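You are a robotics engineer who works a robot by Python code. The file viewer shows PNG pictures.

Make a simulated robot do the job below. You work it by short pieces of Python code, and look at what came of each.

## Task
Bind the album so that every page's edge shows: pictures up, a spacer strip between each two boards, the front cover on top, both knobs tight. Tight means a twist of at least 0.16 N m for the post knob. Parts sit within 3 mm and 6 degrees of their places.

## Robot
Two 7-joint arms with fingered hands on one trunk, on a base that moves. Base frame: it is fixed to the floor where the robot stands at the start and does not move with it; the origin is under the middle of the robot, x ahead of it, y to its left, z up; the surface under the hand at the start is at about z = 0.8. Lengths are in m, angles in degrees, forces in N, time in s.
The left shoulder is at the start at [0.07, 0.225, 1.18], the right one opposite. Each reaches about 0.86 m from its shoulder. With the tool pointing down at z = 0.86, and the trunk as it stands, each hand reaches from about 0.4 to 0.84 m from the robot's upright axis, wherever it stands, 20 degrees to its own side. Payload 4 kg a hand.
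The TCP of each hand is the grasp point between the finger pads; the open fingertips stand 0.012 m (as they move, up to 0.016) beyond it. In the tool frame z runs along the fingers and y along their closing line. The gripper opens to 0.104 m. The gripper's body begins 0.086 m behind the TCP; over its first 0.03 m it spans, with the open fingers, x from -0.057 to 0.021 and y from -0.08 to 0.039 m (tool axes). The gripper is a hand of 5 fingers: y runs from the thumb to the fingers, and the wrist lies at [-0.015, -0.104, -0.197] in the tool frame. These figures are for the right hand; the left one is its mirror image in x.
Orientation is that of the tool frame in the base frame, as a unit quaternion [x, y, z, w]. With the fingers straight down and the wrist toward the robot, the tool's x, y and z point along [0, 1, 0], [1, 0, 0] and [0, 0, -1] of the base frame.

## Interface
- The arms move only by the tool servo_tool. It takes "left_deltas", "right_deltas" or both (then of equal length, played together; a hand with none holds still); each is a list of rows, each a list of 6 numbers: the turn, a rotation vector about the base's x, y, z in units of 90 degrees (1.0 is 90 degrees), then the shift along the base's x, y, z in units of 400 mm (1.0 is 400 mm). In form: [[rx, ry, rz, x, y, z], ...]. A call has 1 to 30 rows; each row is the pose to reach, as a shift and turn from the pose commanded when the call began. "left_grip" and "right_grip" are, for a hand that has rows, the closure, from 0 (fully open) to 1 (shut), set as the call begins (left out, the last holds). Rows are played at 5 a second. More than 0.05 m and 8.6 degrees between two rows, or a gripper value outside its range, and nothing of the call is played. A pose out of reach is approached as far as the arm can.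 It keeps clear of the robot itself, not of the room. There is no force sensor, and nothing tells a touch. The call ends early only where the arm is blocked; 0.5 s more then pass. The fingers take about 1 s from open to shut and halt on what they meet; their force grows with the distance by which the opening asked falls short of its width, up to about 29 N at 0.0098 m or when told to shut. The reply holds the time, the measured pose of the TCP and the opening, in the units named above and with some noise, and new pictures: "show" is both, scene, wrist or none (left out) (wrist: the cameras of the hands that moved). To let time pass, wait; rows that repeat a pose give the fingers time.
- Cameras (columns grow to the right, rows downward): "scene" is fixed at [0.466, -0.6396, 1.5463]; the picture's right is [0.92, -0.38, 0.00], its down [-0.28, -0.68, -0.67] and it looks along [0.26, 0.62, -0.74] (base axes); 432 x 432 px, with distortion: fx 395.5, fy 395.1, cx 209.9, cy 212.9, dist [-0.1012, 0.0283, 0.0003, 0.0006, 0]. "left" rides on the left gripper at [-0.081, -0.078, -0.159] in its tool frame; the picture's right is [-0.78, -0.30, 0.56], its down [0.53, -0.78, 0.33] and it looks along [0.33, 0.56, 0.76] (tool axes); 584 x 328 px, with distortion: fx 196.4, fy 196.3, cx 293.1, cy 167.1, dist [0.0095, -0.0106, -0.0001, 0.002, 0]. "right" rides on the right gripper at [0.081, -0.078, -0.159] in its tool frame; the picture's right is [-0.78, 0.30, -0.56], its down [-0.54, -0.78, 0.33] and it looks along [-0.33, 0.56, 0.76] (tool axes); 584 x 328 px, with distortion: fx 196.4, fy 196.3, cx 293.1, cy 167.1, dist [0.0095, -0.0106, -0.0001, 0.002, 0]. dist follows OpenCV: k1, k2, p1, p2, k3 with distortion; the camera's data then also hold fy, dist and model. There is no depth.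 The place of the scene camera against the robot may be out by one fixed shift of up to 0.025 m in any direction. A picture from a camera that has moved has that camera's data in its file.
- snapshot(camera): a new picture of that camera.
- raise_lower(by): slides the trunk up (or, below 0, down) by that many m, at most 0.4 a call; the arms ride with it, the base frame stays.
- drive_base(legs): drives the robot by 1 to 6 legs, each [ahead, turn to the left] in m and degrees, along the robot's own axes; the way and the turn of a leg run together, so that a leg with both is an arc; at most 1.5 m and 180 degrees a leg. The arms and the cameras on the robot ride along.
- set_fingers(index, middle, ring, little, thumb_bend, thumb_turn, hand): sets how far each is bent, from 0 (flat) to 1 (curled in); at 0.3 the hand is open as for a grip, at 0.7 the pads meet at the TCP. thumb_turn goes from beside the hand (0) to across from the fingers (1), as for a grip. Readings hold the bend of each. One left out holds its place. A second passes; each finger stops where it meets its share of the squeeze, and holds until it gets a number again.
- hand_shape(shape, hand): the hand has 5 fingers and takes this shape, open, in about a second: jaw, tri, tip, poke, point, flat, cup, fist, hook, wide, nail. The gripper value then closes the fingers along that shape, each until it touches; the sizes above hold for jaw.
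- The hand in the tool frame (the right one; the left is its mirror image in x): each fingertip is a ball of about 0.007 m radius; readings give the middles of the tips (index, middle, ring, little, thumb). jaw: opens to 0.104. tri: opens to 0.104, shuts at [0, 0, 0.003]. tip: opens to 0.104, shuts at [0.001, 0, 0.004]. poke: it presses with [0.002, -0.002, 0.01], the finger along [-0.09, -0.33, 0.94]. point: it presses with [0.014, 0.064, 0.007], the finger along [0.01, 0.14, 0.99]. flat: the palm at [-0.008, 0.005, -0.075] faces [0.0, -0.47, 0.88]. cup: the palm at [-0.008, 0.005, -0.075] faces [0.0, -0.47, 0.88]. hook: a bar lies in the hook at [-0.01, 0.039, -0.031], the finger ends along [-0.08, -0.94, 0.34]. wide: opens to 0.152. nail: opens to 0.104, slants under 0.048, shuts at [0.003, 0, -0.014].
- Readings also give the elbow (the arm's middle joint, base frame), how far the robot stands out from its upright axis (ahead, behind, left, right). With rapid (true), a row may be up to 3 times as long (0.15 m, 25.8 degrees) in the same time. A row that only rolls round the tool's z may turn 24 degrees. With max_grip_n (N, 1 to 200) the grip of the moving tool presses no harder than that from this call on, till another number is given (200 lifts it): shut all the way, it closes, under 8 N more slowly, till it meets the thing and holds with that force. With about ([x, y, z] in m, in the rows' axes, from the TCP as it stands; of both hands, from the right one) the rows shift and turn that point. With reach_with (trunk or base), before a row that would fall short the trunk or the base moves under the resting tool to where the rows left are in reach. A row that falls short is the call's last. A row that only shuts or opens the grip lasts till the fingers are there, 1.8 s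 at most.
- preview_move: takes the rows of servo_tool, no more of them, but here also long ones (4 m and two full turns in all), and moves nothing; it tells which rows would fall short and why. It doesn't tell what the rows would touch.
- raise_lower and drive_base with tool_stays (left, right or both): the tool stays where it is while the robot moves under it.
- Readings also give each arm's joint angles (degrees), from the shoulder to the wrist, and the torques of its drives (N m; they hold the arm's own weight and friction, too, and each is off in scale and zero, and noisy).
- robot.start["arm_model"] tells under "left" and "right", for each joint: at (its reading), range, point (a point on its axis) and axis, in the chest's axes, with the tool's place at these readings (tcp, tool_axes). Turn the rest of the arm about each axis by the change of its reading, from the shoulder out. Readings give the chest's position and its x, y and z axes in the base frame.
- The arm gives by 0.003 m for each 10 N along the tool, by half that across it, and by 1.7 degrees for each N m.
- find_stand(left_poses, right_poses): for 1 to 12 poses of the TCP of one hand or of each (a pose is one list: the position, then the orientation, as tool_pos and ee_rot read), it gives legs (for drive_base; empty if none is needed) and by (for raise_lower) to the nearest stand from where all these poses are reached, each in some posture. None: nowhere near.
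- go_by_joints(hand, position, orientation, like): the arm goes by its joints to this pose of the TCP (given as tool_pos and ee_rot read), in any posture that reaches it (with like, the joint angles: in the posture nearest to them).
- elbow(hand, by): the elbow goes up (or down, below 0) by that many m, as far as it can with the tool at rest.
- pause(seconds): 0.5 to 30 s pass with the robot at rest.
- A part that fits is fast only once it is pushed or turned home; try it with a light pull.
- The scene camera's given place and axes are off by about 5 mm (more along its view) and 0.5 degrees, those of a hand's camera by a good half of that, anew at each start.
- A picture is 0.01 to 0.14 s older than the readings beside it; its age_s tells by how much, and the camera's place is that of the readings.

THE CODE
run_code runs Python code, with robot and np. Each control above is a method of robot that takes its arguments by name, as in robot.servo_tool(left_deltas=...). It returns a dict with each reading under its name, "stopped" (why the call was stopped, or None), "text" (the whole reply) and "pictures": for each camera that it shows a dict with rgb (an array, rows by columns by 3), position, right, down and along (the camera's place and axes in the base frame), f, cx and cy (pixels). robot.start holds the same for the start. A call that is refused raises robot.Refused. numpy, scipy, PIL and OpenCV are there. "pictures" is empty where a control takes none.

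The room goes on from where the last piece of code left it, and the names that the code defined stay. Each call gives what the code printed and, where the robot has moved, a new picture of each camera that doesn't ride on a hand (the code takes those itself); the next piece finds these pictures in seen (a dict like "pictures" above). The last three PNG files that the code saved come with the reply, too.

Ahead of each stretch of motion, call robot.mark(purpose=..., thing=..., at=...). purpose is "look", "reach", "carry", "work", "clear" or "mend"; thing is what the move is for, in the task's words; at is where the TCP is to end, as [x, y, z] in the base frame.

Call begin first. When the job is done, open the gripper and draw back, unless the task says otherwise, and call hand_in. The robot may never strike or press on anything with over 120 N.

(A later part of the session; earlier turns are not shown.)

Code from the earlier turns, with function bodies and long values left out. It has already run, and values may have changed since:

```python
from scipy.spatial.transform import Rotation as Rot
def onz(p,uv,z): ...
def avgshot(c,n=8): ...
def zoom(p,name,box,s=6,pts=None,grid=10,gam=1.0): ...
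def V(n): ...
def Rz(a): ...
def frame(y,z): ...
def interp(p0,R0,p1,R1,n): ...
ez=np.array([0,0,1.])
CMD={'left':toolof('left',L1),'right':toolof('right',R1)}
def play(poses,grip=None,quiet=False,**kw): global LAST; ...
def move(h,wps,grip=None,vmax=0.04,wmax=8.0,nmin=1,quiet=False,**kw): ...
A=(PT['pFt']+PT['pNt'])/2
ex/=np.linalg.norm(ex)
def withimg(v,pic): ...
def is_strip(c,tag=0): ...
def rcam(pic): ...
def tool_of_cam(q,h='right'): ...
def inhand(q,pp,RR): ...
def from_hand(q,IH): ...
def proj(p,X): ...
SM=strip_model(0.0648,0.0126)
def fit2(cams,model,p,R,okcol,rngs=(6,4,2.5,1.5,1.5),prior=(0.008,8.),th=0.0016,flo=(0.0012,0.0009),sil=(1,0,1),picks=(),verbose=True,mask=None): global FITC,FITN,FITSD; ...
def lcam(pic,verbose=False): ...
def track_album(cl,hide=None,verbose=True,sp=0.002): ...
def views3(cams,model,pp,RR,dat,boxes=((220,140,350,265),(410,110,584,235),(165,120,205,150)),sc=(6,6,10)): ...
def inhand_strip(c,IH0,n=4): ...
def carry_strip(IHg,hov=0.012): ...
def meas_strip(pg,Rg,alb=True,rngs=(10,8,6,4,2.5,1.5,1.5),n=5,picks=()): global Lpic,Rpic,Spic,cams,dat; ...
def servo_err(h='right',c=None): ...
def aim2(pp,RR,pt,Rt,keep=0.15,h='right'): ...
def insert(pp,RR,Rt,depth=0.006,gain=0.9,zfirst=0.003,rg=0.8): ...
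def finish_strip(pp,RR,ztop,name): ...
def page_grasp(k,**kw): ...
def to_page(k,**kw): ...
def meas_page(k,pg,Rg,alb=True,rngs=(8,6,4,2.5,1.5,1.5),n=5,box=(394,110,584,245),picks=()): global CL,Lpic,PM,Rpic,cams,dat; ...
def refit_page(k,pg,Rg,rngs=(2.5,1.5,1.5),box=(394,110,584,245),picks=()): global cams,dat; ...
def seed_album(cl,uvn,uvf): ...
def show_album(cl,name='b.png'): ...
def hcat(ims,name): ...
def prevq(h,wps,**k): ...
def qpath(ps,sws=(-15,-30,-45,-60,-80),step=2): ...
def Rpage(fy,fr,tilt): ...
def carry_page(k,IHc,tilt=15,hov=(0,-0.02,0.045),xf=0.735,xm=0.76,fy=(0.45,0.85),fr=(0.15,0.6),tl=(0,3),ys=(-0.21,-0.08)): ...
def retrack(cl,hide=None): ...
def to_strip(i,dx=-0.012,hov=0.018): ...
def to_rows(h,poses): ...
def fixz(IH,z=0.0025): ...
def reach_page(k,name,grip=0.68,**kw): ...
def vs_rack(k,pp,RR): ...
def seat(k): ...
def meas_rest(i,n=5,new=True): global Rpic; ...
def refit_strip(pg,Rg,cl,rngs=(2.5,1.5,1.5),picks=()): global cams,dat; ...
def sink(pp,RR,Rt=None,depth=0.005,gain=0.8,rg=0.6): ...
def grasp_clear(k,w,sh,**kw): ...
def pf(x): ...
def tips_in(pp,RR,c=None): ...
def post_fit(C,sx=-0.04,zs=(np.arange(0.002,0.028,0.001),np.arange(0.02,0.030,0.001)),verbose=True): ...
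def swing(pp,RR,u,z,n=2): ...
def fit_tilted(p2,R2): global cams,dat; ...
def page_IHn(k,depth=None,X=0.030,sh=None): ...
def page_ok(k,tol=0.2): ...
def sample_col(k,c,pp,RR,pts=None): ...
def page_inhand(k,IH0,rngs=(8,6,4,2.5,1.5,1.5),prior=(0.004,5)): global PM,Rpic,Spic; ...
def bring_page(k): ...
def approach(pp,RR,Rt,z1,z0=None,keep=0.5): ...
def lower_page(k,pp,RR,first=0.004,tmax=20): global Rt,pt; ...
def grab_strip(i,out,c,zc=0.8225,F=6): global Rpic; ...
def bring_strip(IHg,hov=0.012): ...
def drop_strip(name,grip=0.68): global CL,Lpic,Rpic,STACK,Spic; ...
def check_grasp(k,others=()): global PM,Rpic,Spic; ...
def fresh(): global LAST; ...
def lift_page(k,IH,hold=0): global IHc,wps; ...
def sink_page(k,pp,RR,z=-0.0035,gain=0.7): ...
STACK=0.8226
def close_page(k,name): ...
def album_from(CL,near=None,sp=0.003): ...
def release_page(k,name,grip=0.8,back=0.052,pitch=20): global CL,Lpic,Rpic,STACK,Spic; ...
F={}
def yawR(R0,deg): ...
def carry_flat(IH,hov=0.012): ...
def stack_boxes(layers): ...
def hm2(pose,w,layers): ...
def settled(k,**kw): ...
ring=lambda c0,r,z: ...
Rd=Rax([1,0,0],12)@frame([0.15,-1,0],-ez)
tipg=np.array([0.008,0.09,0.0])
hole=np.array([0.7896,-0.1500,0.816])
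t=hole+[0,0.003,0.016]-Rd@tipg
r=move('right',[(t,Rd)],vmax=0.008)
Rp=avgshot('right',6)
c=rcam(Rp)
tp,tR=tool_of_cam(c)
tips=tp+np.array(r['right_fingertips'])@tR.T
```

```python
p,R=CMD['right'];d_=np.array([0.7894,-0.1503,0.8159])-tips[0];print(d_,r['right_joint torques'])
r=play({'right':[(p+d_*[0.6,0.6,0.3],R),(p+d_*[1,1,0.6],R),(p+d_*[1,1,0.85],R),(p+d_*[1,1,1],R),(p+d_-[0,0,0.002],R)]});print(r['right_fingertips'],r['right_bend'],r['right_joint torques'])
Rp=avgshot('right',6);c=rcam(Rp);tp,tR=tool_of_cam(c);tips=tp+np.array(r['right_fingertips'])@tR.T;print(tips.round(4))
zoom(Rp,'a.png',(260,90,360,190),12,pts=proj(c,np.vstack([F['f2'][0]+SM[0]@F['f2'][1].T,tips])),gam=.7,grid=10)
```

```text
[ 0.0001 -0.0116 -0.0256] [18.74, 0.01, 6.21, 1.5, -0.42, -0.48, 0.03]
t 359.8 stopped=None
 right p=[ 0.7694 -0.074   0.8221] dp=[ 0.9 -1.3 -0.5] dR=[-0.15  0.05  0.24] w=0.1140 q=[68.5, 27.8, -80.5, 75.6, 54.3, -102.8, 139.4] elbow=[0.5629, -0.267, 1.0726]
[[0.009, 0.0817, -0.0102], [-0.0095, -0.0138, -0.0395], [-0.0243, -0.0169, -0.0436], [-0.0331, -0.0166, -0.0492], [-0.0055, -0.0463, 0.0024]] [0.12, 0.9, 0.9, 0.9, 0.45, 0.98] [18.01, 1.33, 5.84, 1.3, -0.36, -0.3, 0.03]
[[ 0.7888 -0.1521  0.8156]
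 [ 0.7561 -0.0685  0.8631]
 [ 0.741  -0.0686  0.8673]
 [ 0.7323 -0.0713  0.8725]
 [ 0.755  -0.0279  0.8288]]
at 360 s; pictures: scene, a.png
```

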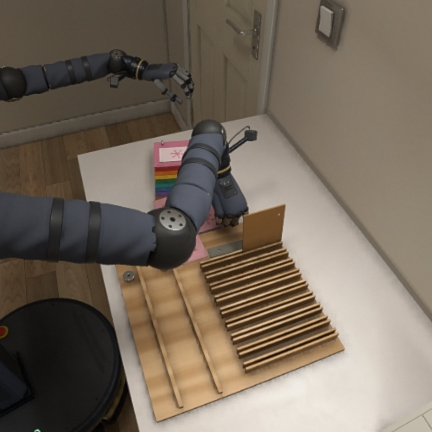

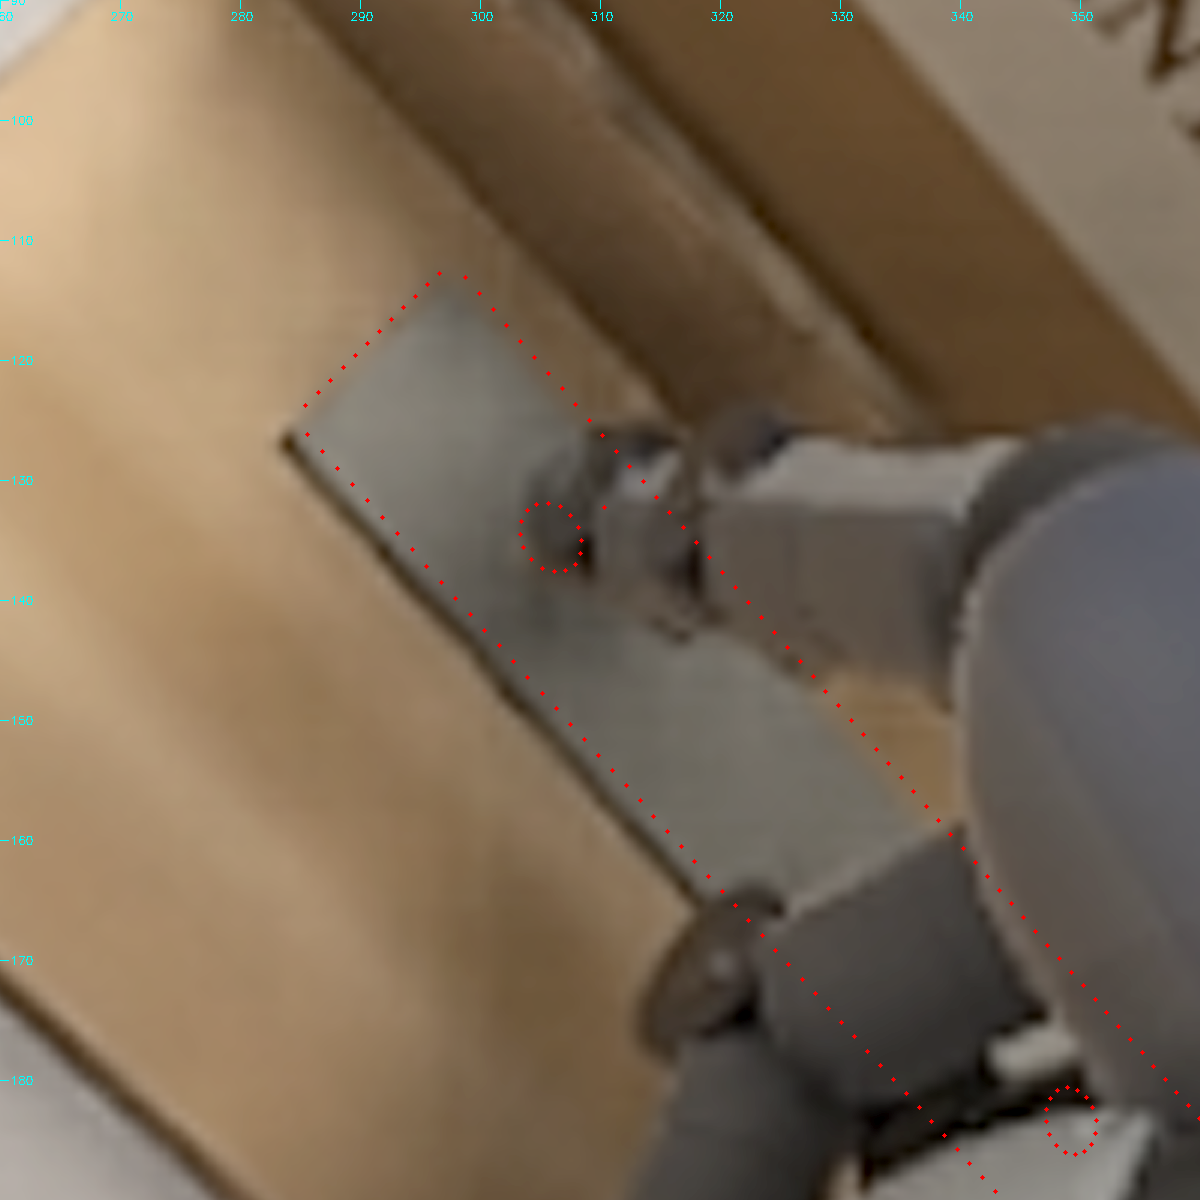

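```python
p,R=CMD['right'];dv=np.array([0.027,0.044,0]);q0=p-[0,0,0.0012]
robot.mark(purpose='work',thing='spacer strip 9',at=(q0+dv).tolist())
rows=[(q0+[0,0.002,0],R)]+[(q0+dv*f,R) for f in(0.12,0.28,0.45,0.62,0.78,0.92,1.0)]
r=play({'right':rows});print(r['right_fingertips'],r['right_bend'],r['right_joint torques'])
Rp=avgshot('right',6);c=rcam(Rp);tp,tR=tool_of_cam(c);tips=tp+np.array(r['right_fingertips'])@tR.T;print(tips.round(4))
zoom(Rp,'a.png',(220,70,380,230),8,pts=proj(c,np.vstack([F['f2'][0]+dv+SM[0]@F['f2'][1].T,tips])),gam=.7,grid=10)
```

```text
t 361.7 stopped=None
 right p=[ 0.7952 -0.0283  0.8207] dp=[-0.3  0.4 -0.7] dR=[-0.04  0.07  0.12] w=0.1174 q=[70.9, 18.0, -81.8, 61.6, 54.5, -100.4, 136.2] elbow=[0.5715, -0.2119, 1.0763]
[[0.0101, 0.0846, -0.0123], [-0.0095, -0.0138, -0.0395], [-0.0243, -0.0169, -0.0436], [-0.0331, -0.0166, -0.0492], [-0.0055, -0.0463, 0.0024]] [0.09, 0.9, 0.9, 0.9, 0.45, 0.98] [20.03, 0.79, 5.5, 1.8, -0.54, -0.4, 0.06]
[[ 0.8173 -0.1115  0.8148]
 [ 0.7832 -0.025   0.8613]
 [ 0.7682 -0.0251  0.8656]
 [ 0.7595 -0.0278  0.8708]
 [ 0.7821  0.0158  0.8272]]
at 362 s; pictures: scene, a.png
```

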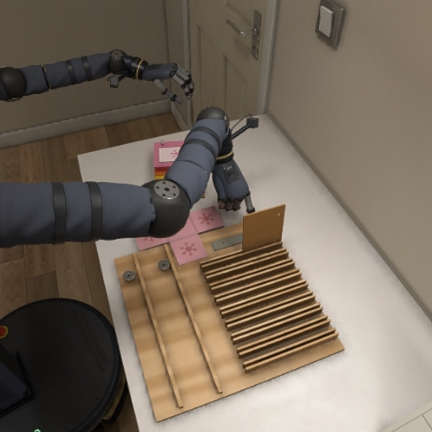

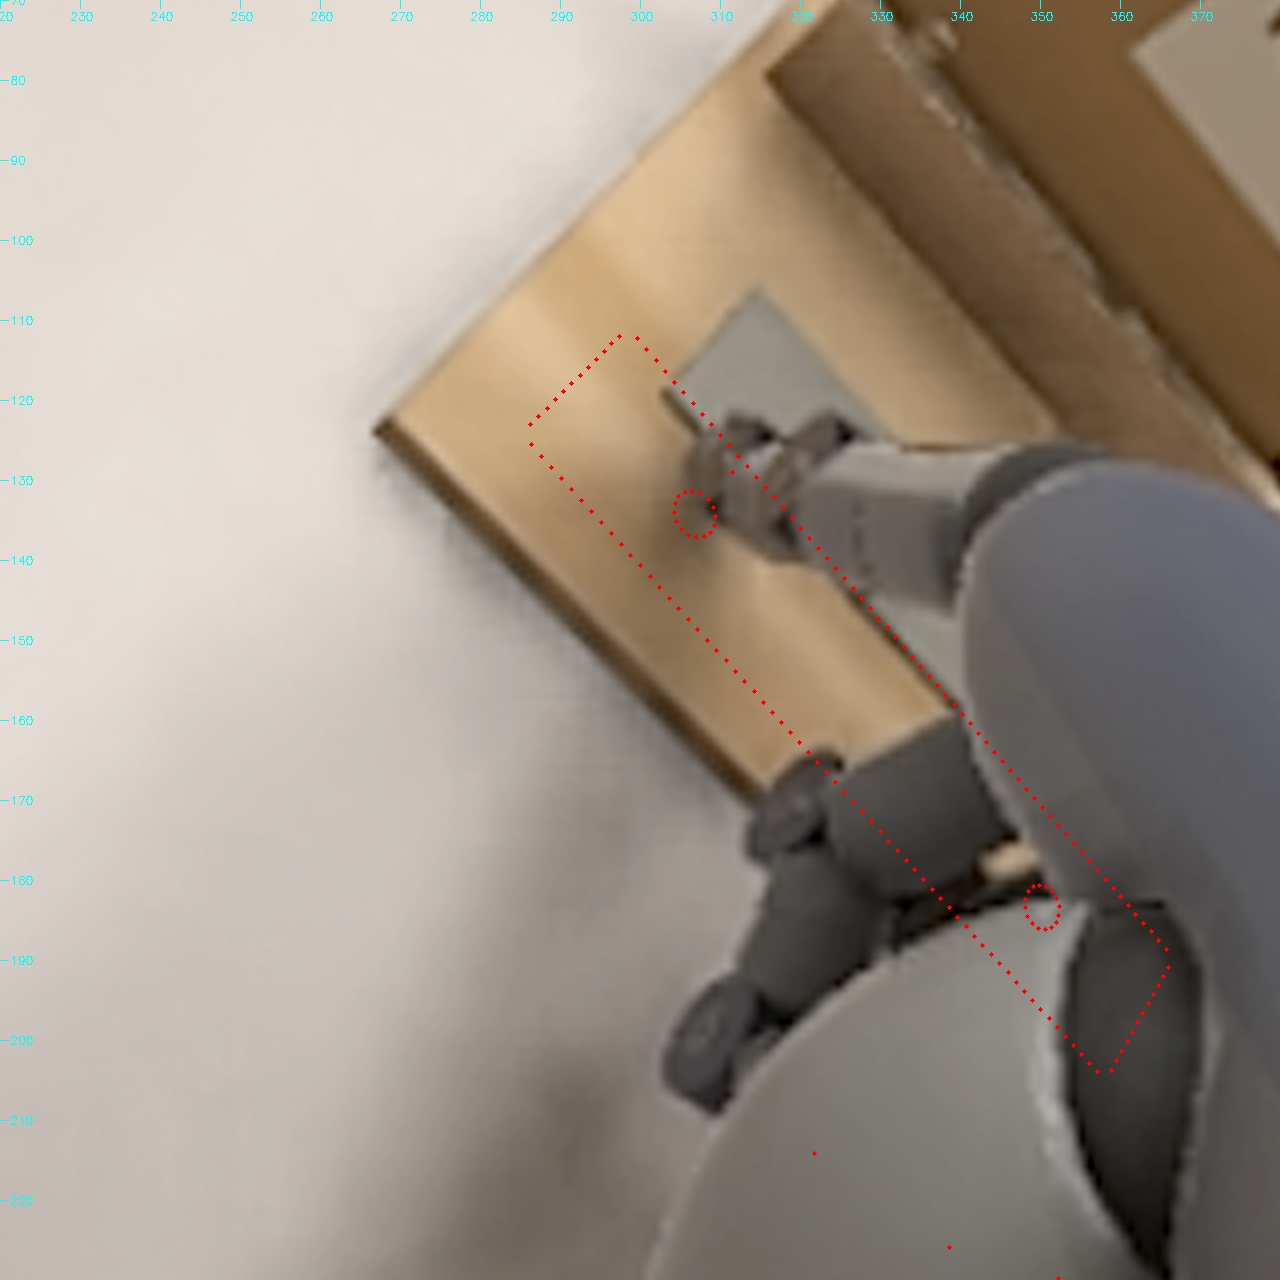

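```python
a=onz(c,(314.6,105.6),0.8097)[0];b=onz(c,(303.3,117.8),0.8097)[0];e2=onz(c,(338,156.5),0.8097)[0];print(a,b,e2)
d_=(b-e2);d_/=np.linalg.norm(d_);R0=np.c_[d_,np.cross(ez,d_),ez];p0=(a+b)/2-0.065*d_;print(p0,np.degrees(np.arctan2(d_[1],d_[0])))
Sp=avgshot('scene',8);s=withimg('S',Sp)
pp,RR,d=fit2([c,s],SM,p0,R0,is_strip,rngs=(3,2,1.5),prior=(0.002,1.0),th=0.002,flo=(1e-5,1e-6),sil=(1,1));print(pp.round(4),np.degrees(Rot.from_matrix(RR).as_rotvec()).round(1))
hcat([zoom(Rp,None,(270,80,370,180),9,pts=proj(c,pp+SM[0]@RR.T),gam=.7,grid=10),zoom(Sp,None,(195,205,275,275),12,pts=proj(s,pp+SM[0]@RR.T),gam=.8,grid=10)],'a.png')
```

```text
[ 0.8297 -0.1431  0.8097] [ 0.8314 -0.1185  0.8097] [ 0.7694 -0.1147  0.8097]
[ 0.7657 -0.1268  0.8097] -3.5244623199317924
fit n [67, 82] inl [38, 67] sd mm [0.34 0.46 0.59] deg [0.84 0.7  0.63] rcam [-0.  0.  0.]
[ 0.7654 -0.1267  0.8108] [ 0.7  0.1 -3.2]
at 362 s; pictures: a.png
```

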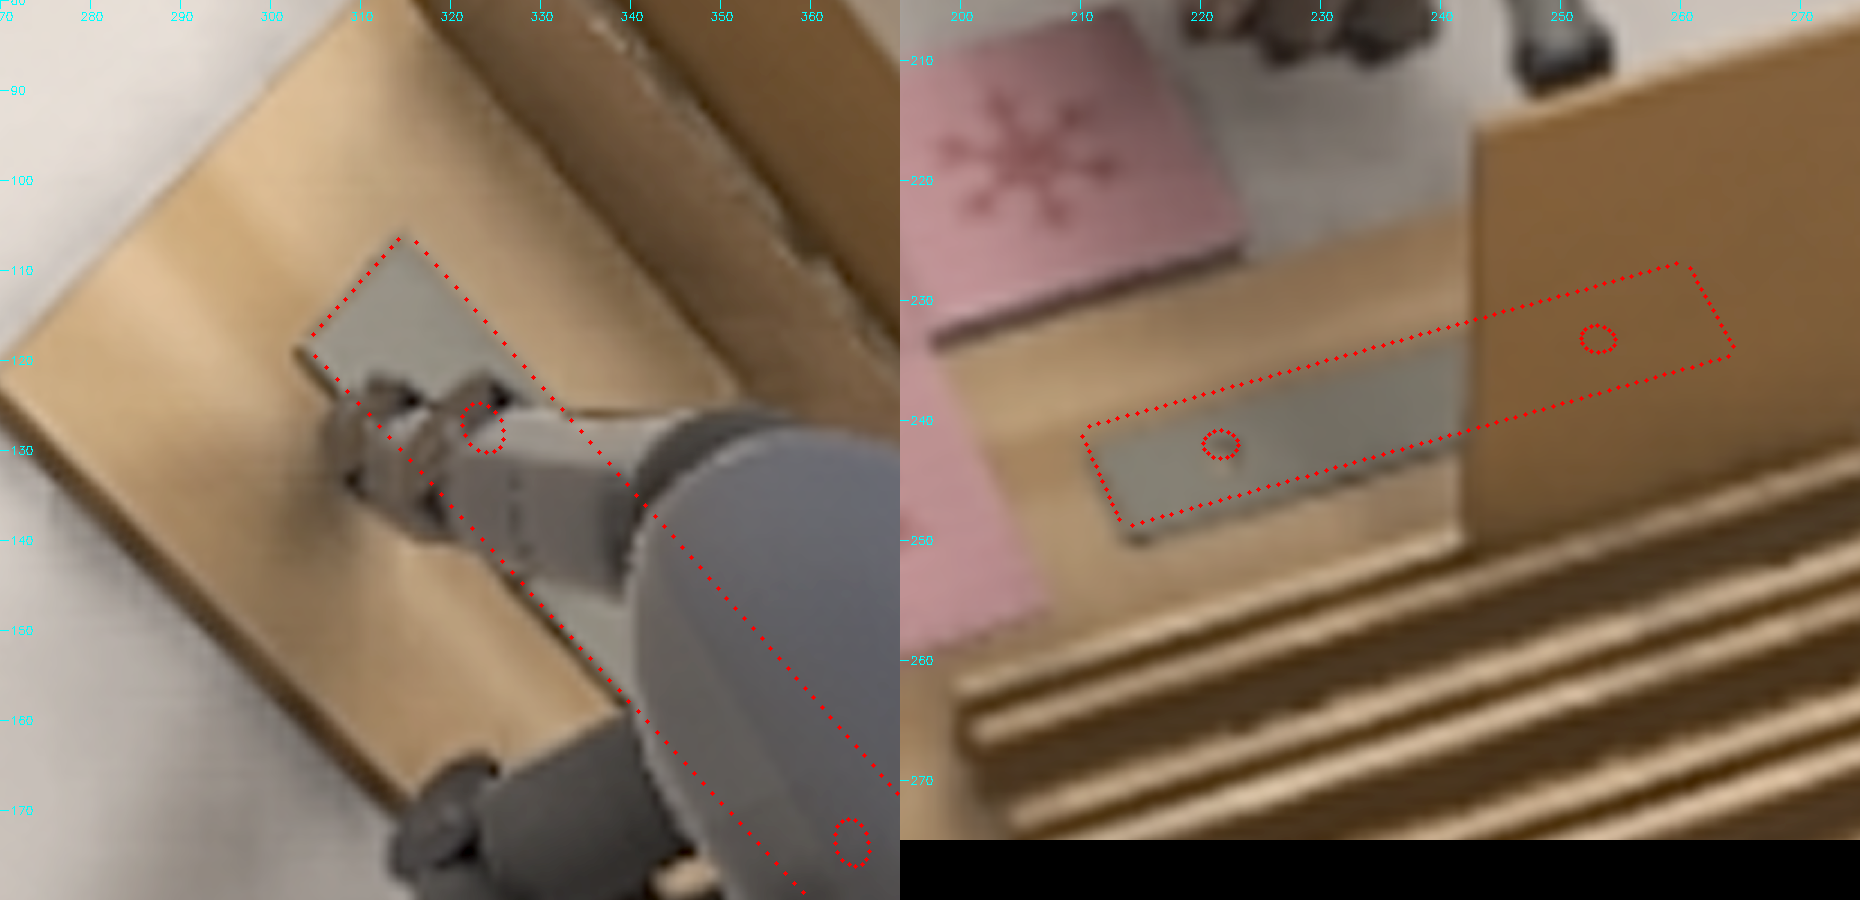

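```python
p,R=CMD['right'];tipu=np.array([0.0097,0.0808,-0.009]);T=lambda x,y,z:(np.array([x,y,z])-R@tipu,R)
rows=[(p+[-0.003,0,0.008],R),T(0.795,-0.125,0.827),T(0.775,-0.143,0.826),T(0.765,-0.151,0.821),T(0.7635,-0.151,0.8145),T(0.7645,-0.146,0.814),T(0.767,-0.139,0.814),T(0.7695,-0.132,0.814),T(0.772,-0.125,0.814)]
robot.mark(purpose='mend',thing='spacer strip 9',at=rows[-1][0].tolist())
r=play({'right':rows});print(r['right_fingertips'],r['right_bend'],r['right_joint torques'])
Rp=avgshot('right',6);c=rcam(Rp);tp,tR=tool_of_cam(c);tips=tp+np.array(r['right_fingertips'])@tR.T;print(tips.round(4))
Sp=avgshot('scene',8);s=withimg('S',Sp)
pp,RR,d=fit2([c],SM,np.array([0.772,-0.108,0.8097]),np.eye(3),is_strip,rngs=(8,6,4,3,2,1.5),prior=(0.003,2.0),th=0.002,flo=(1e-5,1e-6),sil=(1,1));print(pp.round(4),np.degrees(Rot.from_matrix(RR).as_rotvec()).round(1))
hcat([zoom(Rp,None,(240,70,370,200),7,pts=proj(c,pp+SM[0]@RR.T),gam=.7,grid=10),zoom(Sp,None,(195,205,275,275),12,pts=proj(s,pp+SM[0]@RR.T),gam=.8,grid=10)],'a.png')
```

```text
t 363.9 stopped=None
 right p=[ 0.7499 -0.0453  0.821 ] dp=[-0.5  1.1 -0.5] dR=[-0.15  0.07  0.12] w=0.1183 q=[67.9, 25.5, -80.9, 77.6, 54.6, -104.6, 143.6] elbow=[0.5622, -0.2559, 1.0709]
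[[0.0096, 0.0853, -0.0131], [-0.0095, -0.0138, -0.0395], [-0.0243, -0.0169, -0.0436], [-0.0331, -0.0166, -0.0492], [-0.0055, -0.0463, 0.0024]] [0.09, 0.9, 0.9, 0.9, 0.45, 0.98] [17.71, 0.79, 6.34, 1.98, -0.47, -0.33, 0.01]
[[ 0.7714 -0.1291  0.8158]
 [ 0.7376 -0.0416  0.8614]
 [ 0.7225 -0.0416  0.8656]
 [ 0.7138 -0.0444  0.8708]
 [ 0.7364 -0.0009  0.8272]]
fit n [139] inl [119] sd mm [0.14 0.49 0.74] deg [0.89 0.92 0.67] rcam [-0.  0. -0.]
[ 0.7695 -0.1132  0.8108] [4.2 0.5 0.3]
at 364 s; pictures: scene, a.png
```

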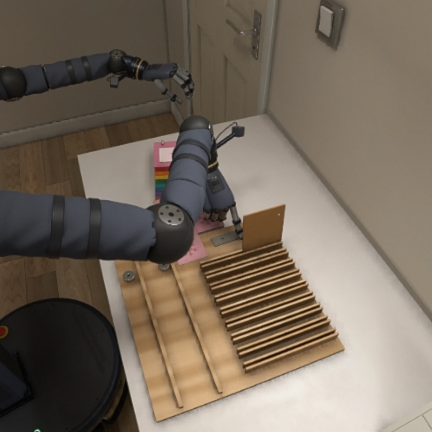

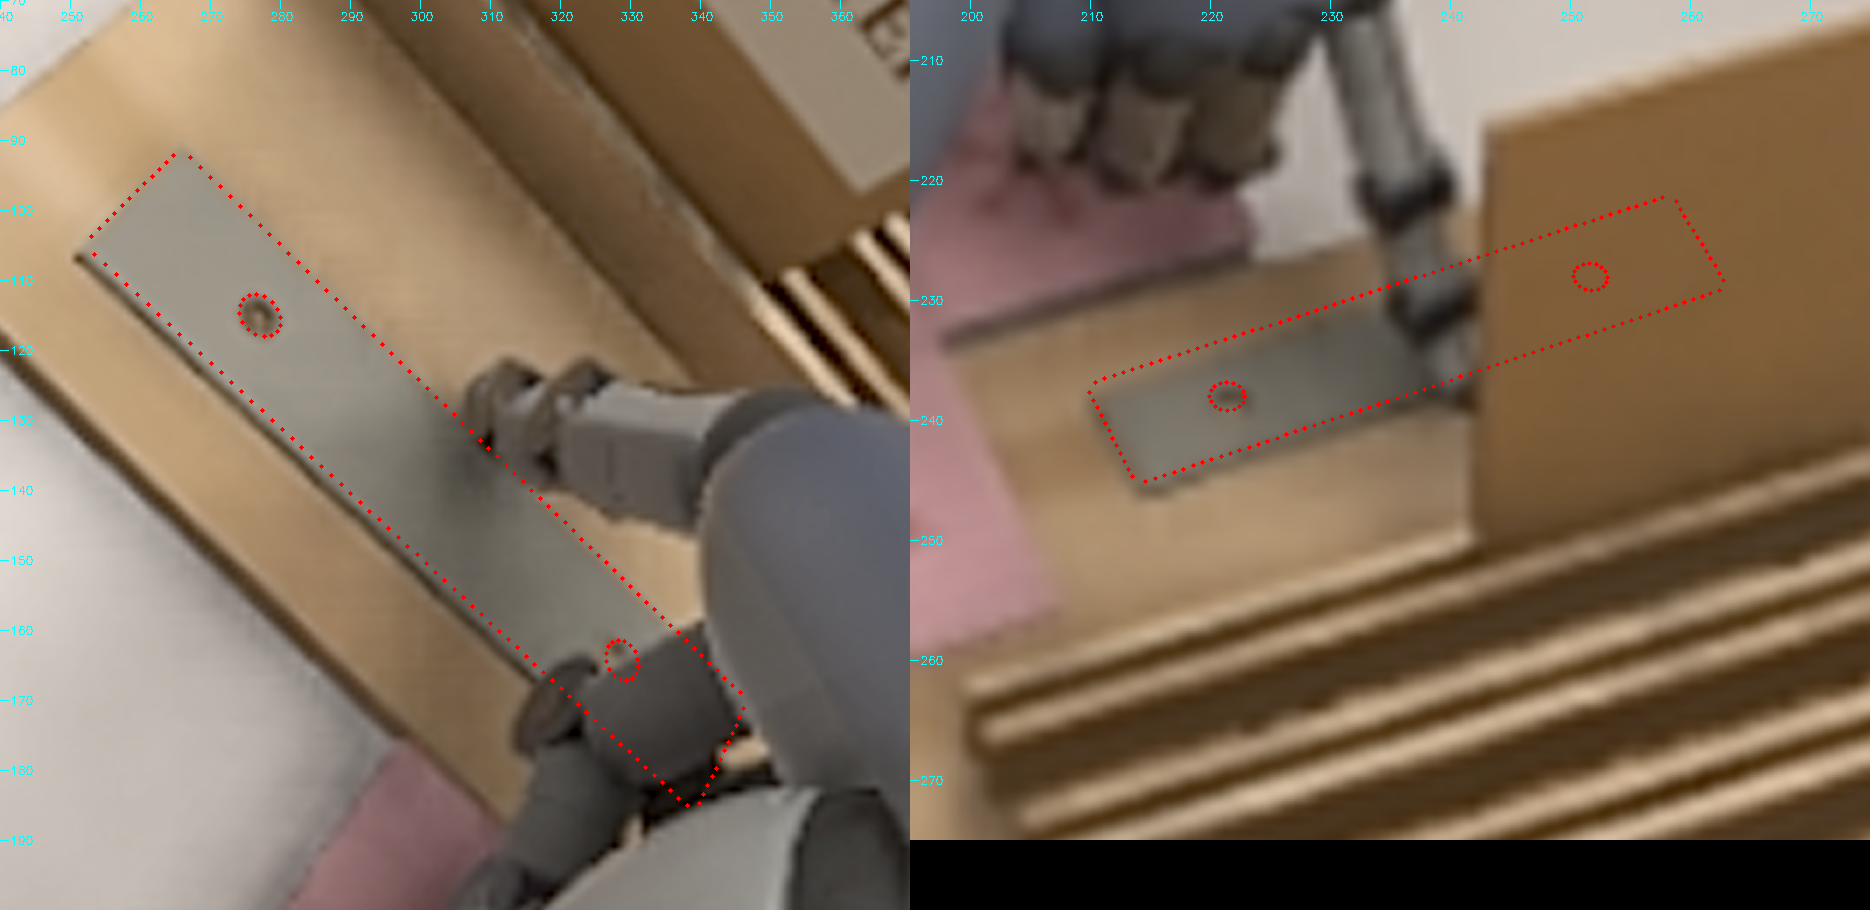

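```python
p,R=CMD['right'];Rf2=frame([0,-1.,0],-ez);q1=p+[0.003,0.0065,0]
rows=[(q1,R),(q1+[0,-0.001,0.008],R)]+interp(q1+[0,-0.001,0.008],R,np.array([0.770,-0.066,0.845]),Rf2,3)
robot.mark(purpose='reach',thing='spacer strip 9',at=[0.771,-0.108,0.80])
print(robot.preview_move(right_deltas=to_rows('right',rows))['text'].split('\n')[0])
r=play({'right':rows})
r=robot.hand_shape(shape='nail',hand='right');LAST=r;print(r['right_fingertips'])
Rp=avgshot('right',8);c=rcam(Rp)
pp,RR,d=fit2([c],SM,np.array([0.772,-0.107,0.8097]),np.eye(3),is_strip,rngs=(6,4,3,2,1.5),prior=(0.002,1.5),th=0.002,flo=(1e-5,1e-6));print(pp.round(4),np.degrees(Rot.from_matrix(RR).as_rotvec()).round(1))
v=pp-c['position'];p2=c['position']+v*(0.8097-c['position'][2])/v[2];print('  on z',p2.round(4))
zoom(Rp,'a.png',(195,95,355,255),8,pts=proj(c,pp+SM[0]@RR.T),gam=.8,grid=10)
```

```text
every row is in reach
t 365.4 stopped=None
 right p=[ 0.7692 -0.0666  0.8448] dp=[-0.8 -0.6 -0.2] dR=[ 0.11  0.11 -0.34] w=0.1223 q=[71.7, 18.1, -83.1, 64.3, 53.3, -114.5, 144.6] elbow=[0.5757, -0.2102, 1.0847]
[[0.0009, 0.0591, 0.0026], [-0.0083, -0.0037, -0.047], [-0.0236, -0.0086, -0.0529], [-0.0358, -0.0097, -0.0604], [0.0, -0.0592, 0.0019]]
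fit n [140] inl [128] sd mm [0.24 0.55 0.86] deg [0.9  0.8  0.54] rcam [-0.  0.  0.]
[ 0.7731 -0.1073  0.8115] [ 2.6  1.4 -0.2]
  on z [ 0.7724 -0.1084  0.8097]
at 366 s; pictures: scene, a.png
```

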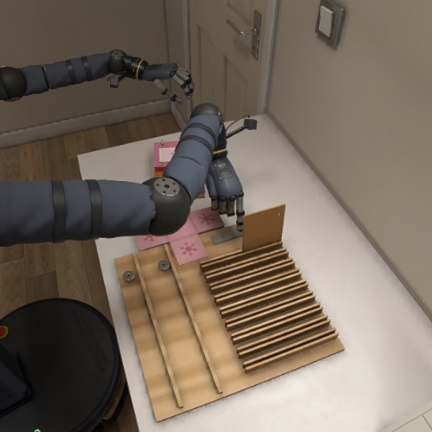

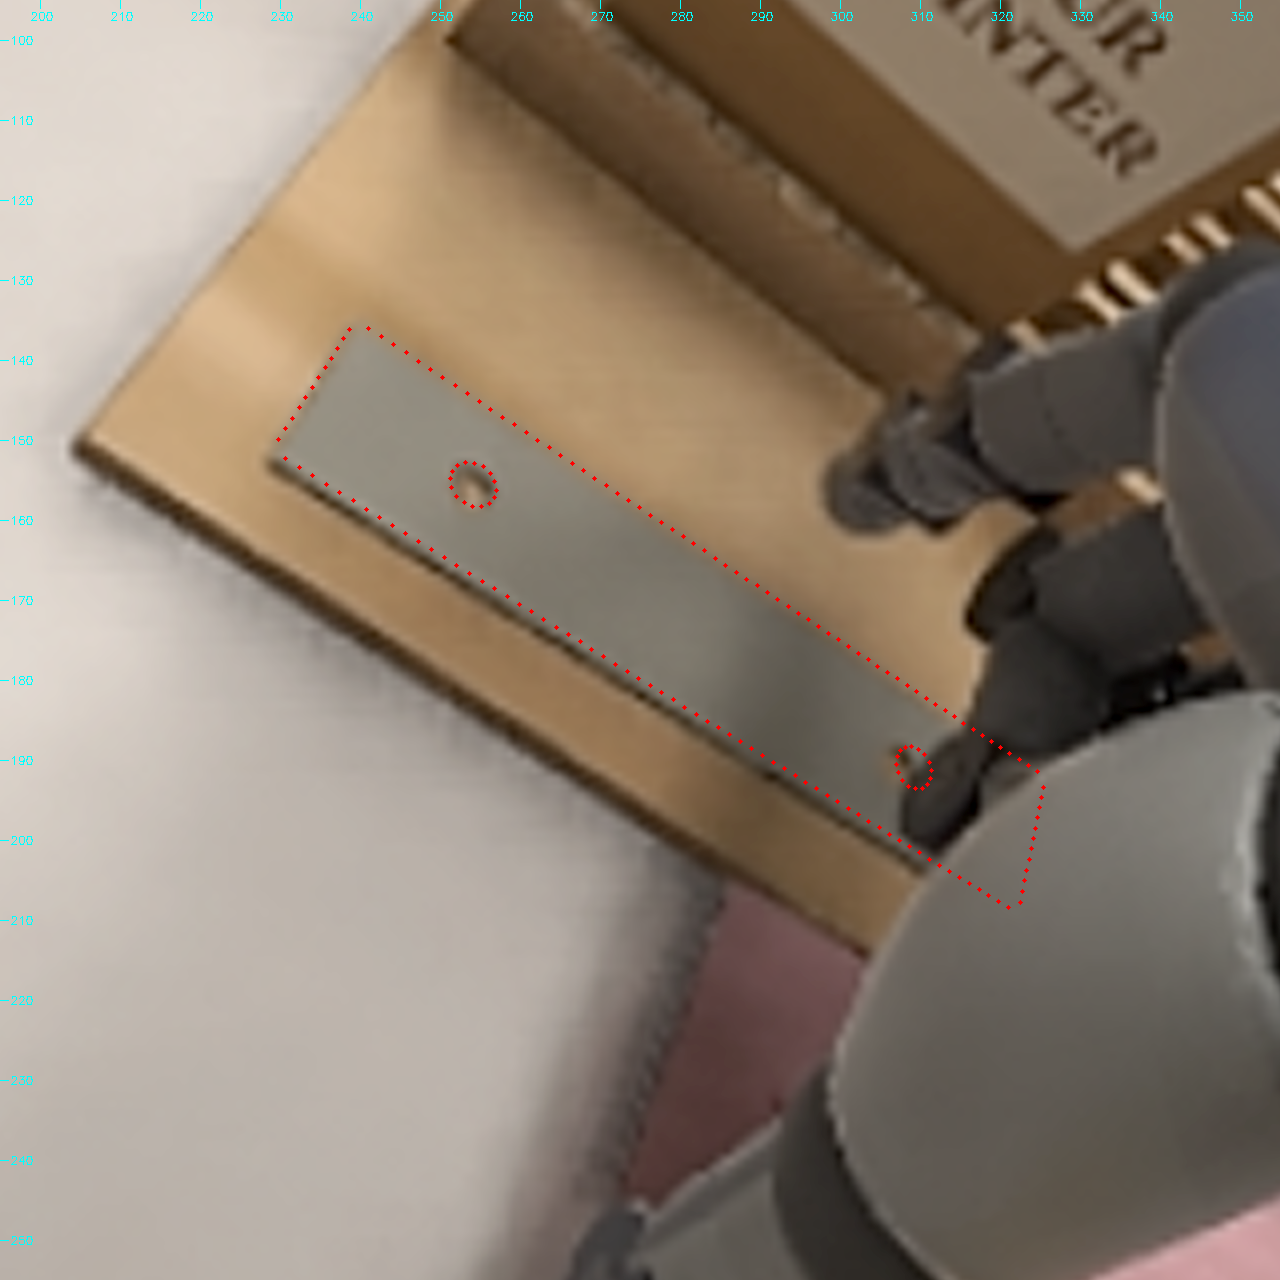

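```python
t=np.array([0.7708,-0.1094,0.8065]);p,R=CMD['right']
rows=[(p+(t-p)*[f,f,g_],Rf2) for f,g_ in((0.15,0.05),(0.4,0.15),(0.7,0.3),(0.93,0.5),(1,0.72),(1,0.9),(1,1))]
r=play({'right':rows},{'right':0.70});print(r['right_fingertips'],r['right_bend'],r['right_grip_width'],r['right_joint torques'])
Rp=avgshot('right',6);c=rcam(Rp);tp,tR=tool_of_cam(c);tips=tp+np.array(r['right_fingertips'])@tR.T;print(tips[[0,4]].round(4))
zoom(Rp,'a.png',(205,135,355,285),8,pts=proj(c,np.vstack([p2+SM[0]@Rz(-0.2).T,tips[[0,4]]])),gam=.7,grid=10)
```

```text
t 368.1 stopped=None
 right p=[ 0.7724 -0.1098  0.8068] dp=[ 1.6 -0.4  0.3] dR=[ 0.11 -0.11 -0.11] w=0.0320 q=[69.0, 23.2, -85.3, 65.5, 52.3, -109.0, 143.4] elbow=[0.5653, -0.2392, 1.0681]
[[0.0021, 0.023, -0.0138], [-0.0081, -0.0039, -0.0474], [-0.0248, -0.0073, -0.0549], [-0.0372, -0.0081, -0.0618], [0.0023, -0.0239, -0.0153]] [0.7, 0.93, 0.95, 0.96, 0.5, 1.0] 0.032 [18.4, 0.62, 5.81, 1.37, -0.48, -0.61, 0.05]
[[ 0.7731 -0.1317  0.8197]
 [ 0.7734 -0.0848  0.8213]]
at 368 s; pictures: scene, a.png
```

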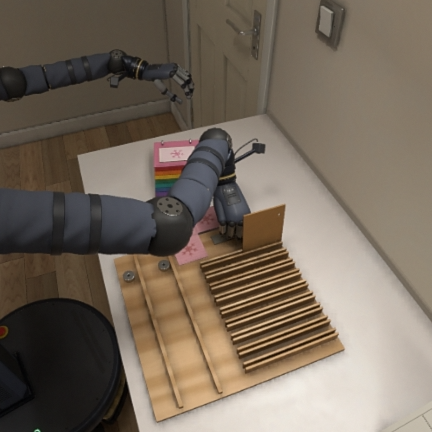

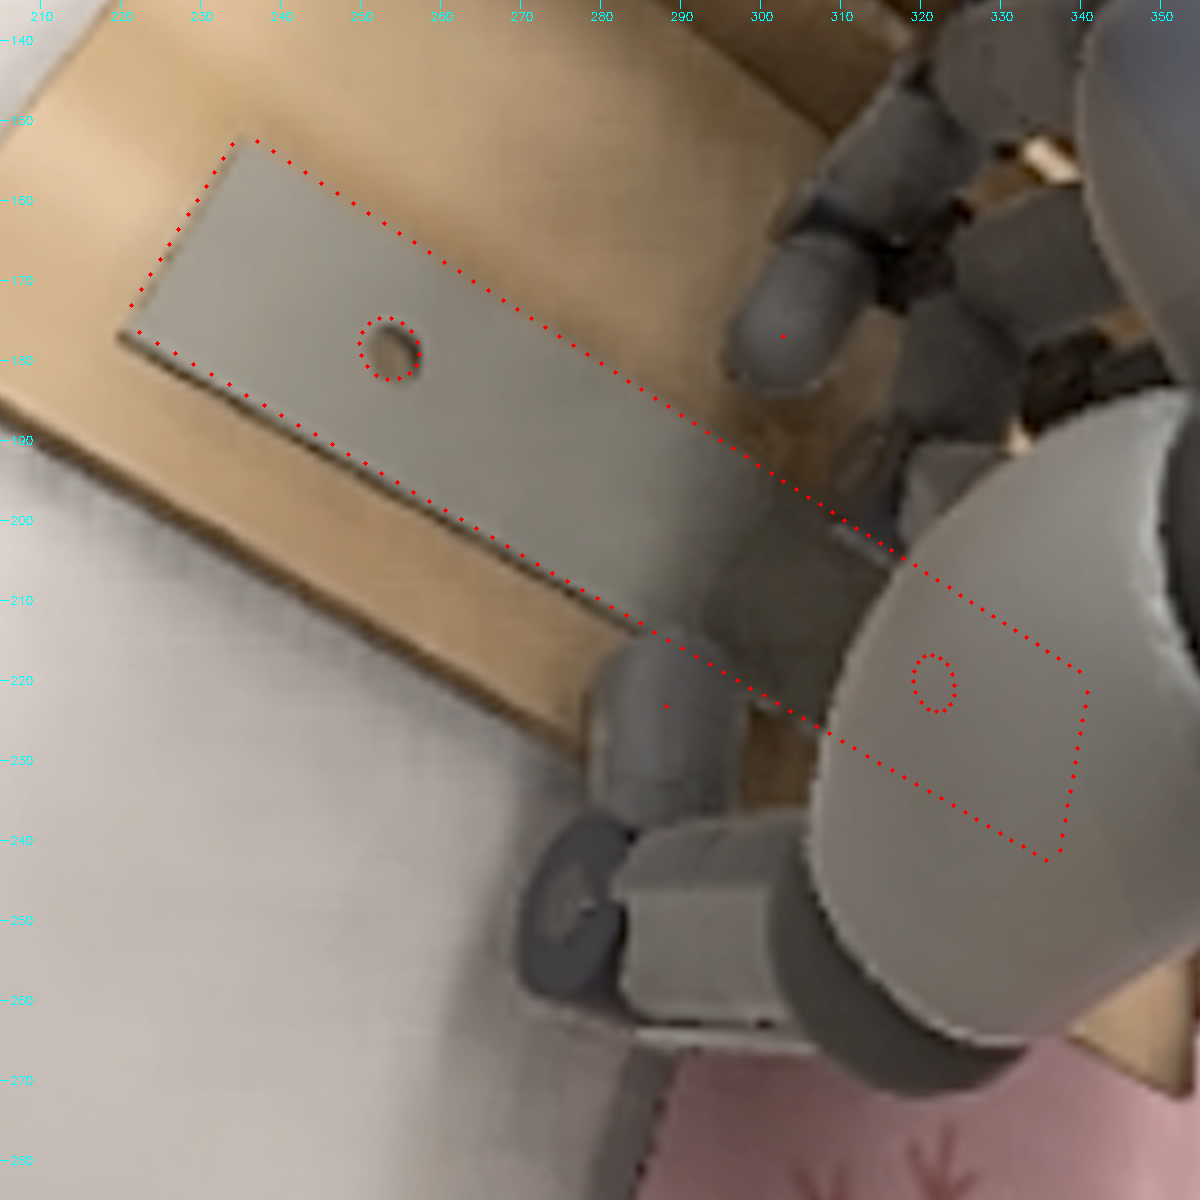

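```python
t=np.array([0.7703,-0.1094,0.7993])
r=move('right',[(t,Rf2)],vmax=0.004);print(r['right_fingertips'],r['right_grip_width'],r['right_joint torques'])
Rp=avgshot('right',4);c=rcam(Rp);tp,tR=tool_of_cam(c);tips=tp+np.array(r['right_fingertips'])@tR.T;print(tp.round(4),tips[[0,4]].round(4))
```

```text
t 368.9 stopped=None
 right p=[ 0.7715 -0.1105  0.7999] dp=[ 1.2 -1.1  0.6] dR=[-0.11 -0.11 -0.23] w=0.0321 q=[68.4, 23.1, -85.3, 65.3, 52.0, -108.6, 143.6] elbow=[0.5647, -0.2416, 1.0666]
[[0.0021, 0.023, -0.0138], [-0.0081, -0.0039, -0.0474], [-0.0248, -0.0073, -0.0549], [-0.0372, -0.0081, -0.0618], [0.0023, -0.0239, -0.0153]] 0.0321 [16.99, 0.92, 5.14, 2.25, -0.21, -0.38, 0.0]
[ 0.7712 -0.1095  0.7997] [[ 0.7731 -0.1325  0.8135]
 [ 0.7735 -0.0856  0.815 ]]
at 369 s; pictures: scene
```

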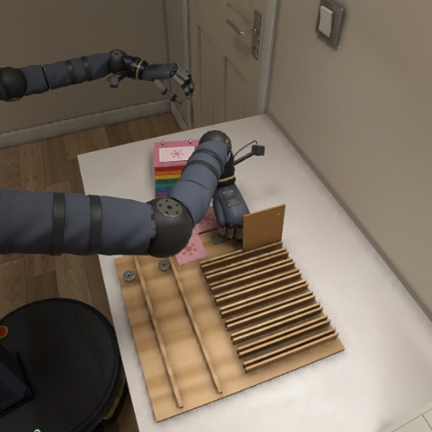

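```python
robot.mark(purpose='carry',thing='spacer strip 9',at=A.tolist())
r=play({'right':[CMD['right']]},{'right':1.0},max_grip_n=5);print(r['right_fingertips'],r['right_grip_width'])
if 0.019<r['right_grip_width']<0.027:
    p,R=CMD['right']
    r=play({'right':[(p+[0,0,z],R) for z in(0.004,0.011,0.018)]});print(r['right_fingertips'],r['right_grip_width'])
Rp=avgshot('right',6);c=rcam(Rp);Sp=avgshot('scene',6)
IHg=(np.array([0.0015,-0.0005,-0.0085]),np.diag([1.,-1,-1]))
pp,RR,d=fit2([c],SM,*from_hand(c,IHg),is_strip,rngs=(8,6,4,2.5,1.5,1.5),prior=(0.003,4),th=0.002,flo=(1e-5,1e-6));IH=inhand(c,pp,RR)
print(pp.round(4),(IH[0]*1000).round(1),np.degrees(Rot.from_matrix(IHg[1].T@IH[1]).as_rotvec()).round(1))
hcat([zoom(Rp,None,(205,135,355,285),7,pts=proj(c,pp+SM[0]@RR.T),gam=.7,grid=10),zoom(Sp,None,(200,180,290,270),9,gam=.8,grid=10)],'a.png')
```

```text
t 369.6 stopped=None
 right p=[ 0.7713 -0.1108  0.8008] dp=[ 1.  -1.4  1.5] dR=[-0.11 -0.23 -0.23] w=0.0240 q=[68.3, 23.3, -85.3, 65.4, 51.9, -108.6, 143.7] elbow=[0.5664, -0.2412, 1.0675]
[[0.0017, 0.0183, -0.014], [-0.0081, -0.0039, -0.0474], [-0.0248, -0.0073, -0.0549], [-0.0372, -0.0081, -0.0618], [0.0014, -0.0191, -0.0142]] 0.024
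t 370.7 stopped=None
 right p=[ 0.7714 -0.1099  0.8153] dp=[ 1.1 -0.5 -2. ] dR=[ 0.11 -0.11 -0.11] w=0.0208 q=[69.4, 23.9, -84.4, 67.3, 52.4, -110.5, 143.6] elbow=[0.5653, -0.2466, 1.074]
[[0.004, 0.0175, -0.0122], [-0.0081, -0.0045, -0.0559], [-0.0255, -0.0073, -0.0628], [-0.0359, -0.0066, -0.068], [0.0014, -0.0191, -0.0142]] 0.0208
fit n [84] inl [77] sd mm [0.28 0.83 1.74] deg [1.67 2.02 0.98] rcam [ 0.  0. -0.]
[ 0.7712 -0.1112  0.8223] [ 2.1  1.2 -6.3] [0.4 3.3 0.8]
at 371 s; pictures: scene, a.png
```

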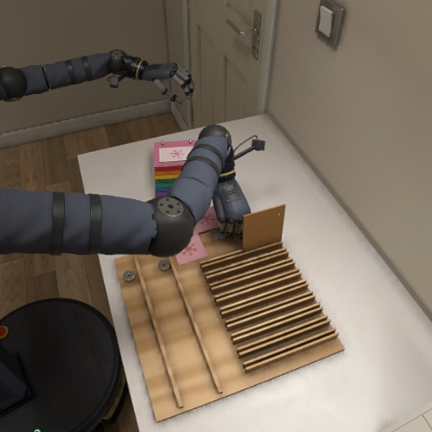

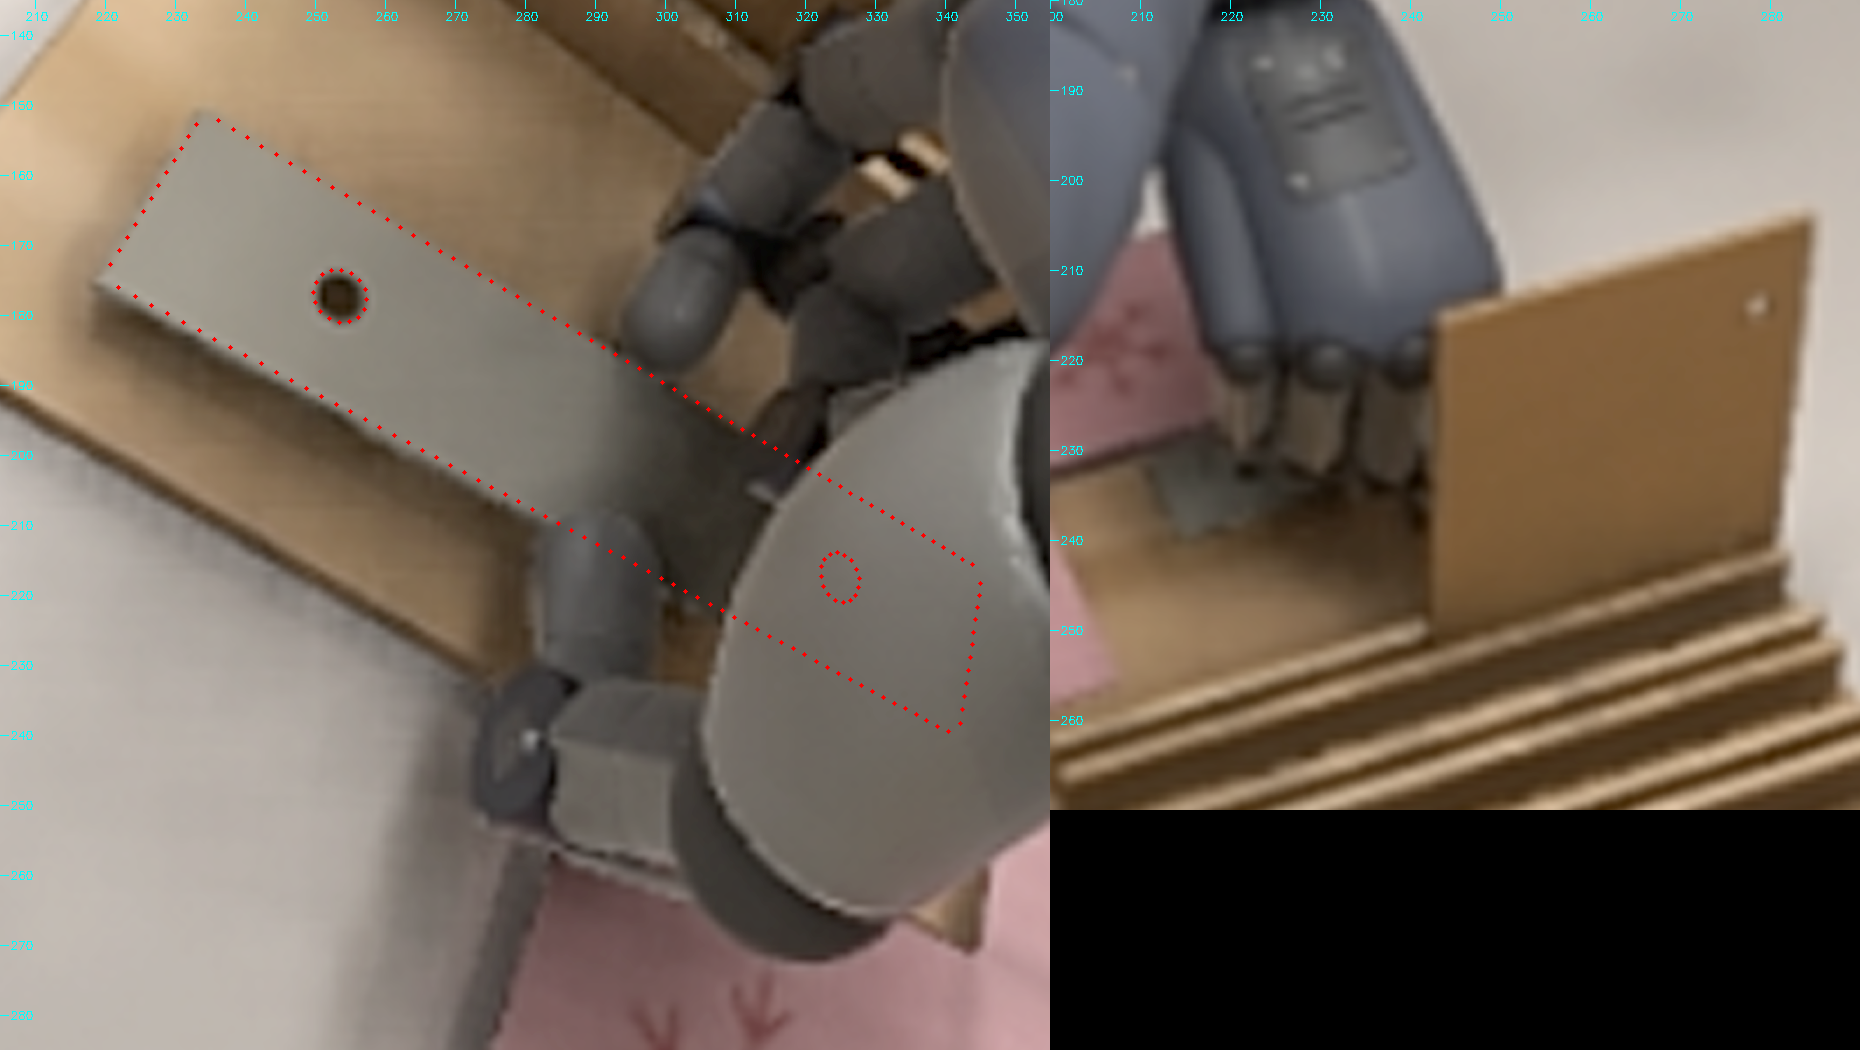

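```python
Lp=avgshot('left',10);cl=lcam(Lp,True);retrack(cl)
P_=np.vstack([ring(A+s*0.04*ex,r_,z) for s in(-1,1) for r_,z in((0.0024,0),(0.0026,-0.0075),(0.0026,STACK-A[2]))])
hcat([zoom(Lp,None,(410,150,450,190),20,pts=proj(cl,P_),gam=.6,grid=10),zoom(Lp,None,(500,168,540,208),20,pts=proj(cl,P_),gam=.6,grid=10)],'b.png')
IH=fixz(IH,-0.0085);IH=(IH[0],np.diag([1.,-1,-1])@Rot.from_rotvec(np.radians([2,3.8,1.2])).as_matrix());print(IH[0])
ps=carry_flat(IH)
```

```text
bg 8 [ 0.07  0.01 -0.12] [-0.37 -0.03  0.34] res 1.7
album mm [13.22 -1.4 ] deg -3.07 sd [0.27 0.21] {'p0-1': (-0.17, 9), 'p0+1': (-0.08, 9), 'p1-1': (-0.17, 8), 'p1+1': (-0.21, 9), 't1': (-0.5, 7), 'edge': (0.03, 45)}
[ 0.0032  0.0001 -0.0085]
clear {'table': (0.034, 0), 'pNt': (0.015, 22), 'pFt': (0.013, 22), 'card1': (0.028, 0), 'layer4': (0.037, 22), 'layer5': (0.033, 22), 'layer6': (0.029, 22), 'layer7': (0.025, 22), 'layer8': (0.021, 22)}
161 23 every row is in reach
at 371 s; pictures: scene, b.png
```

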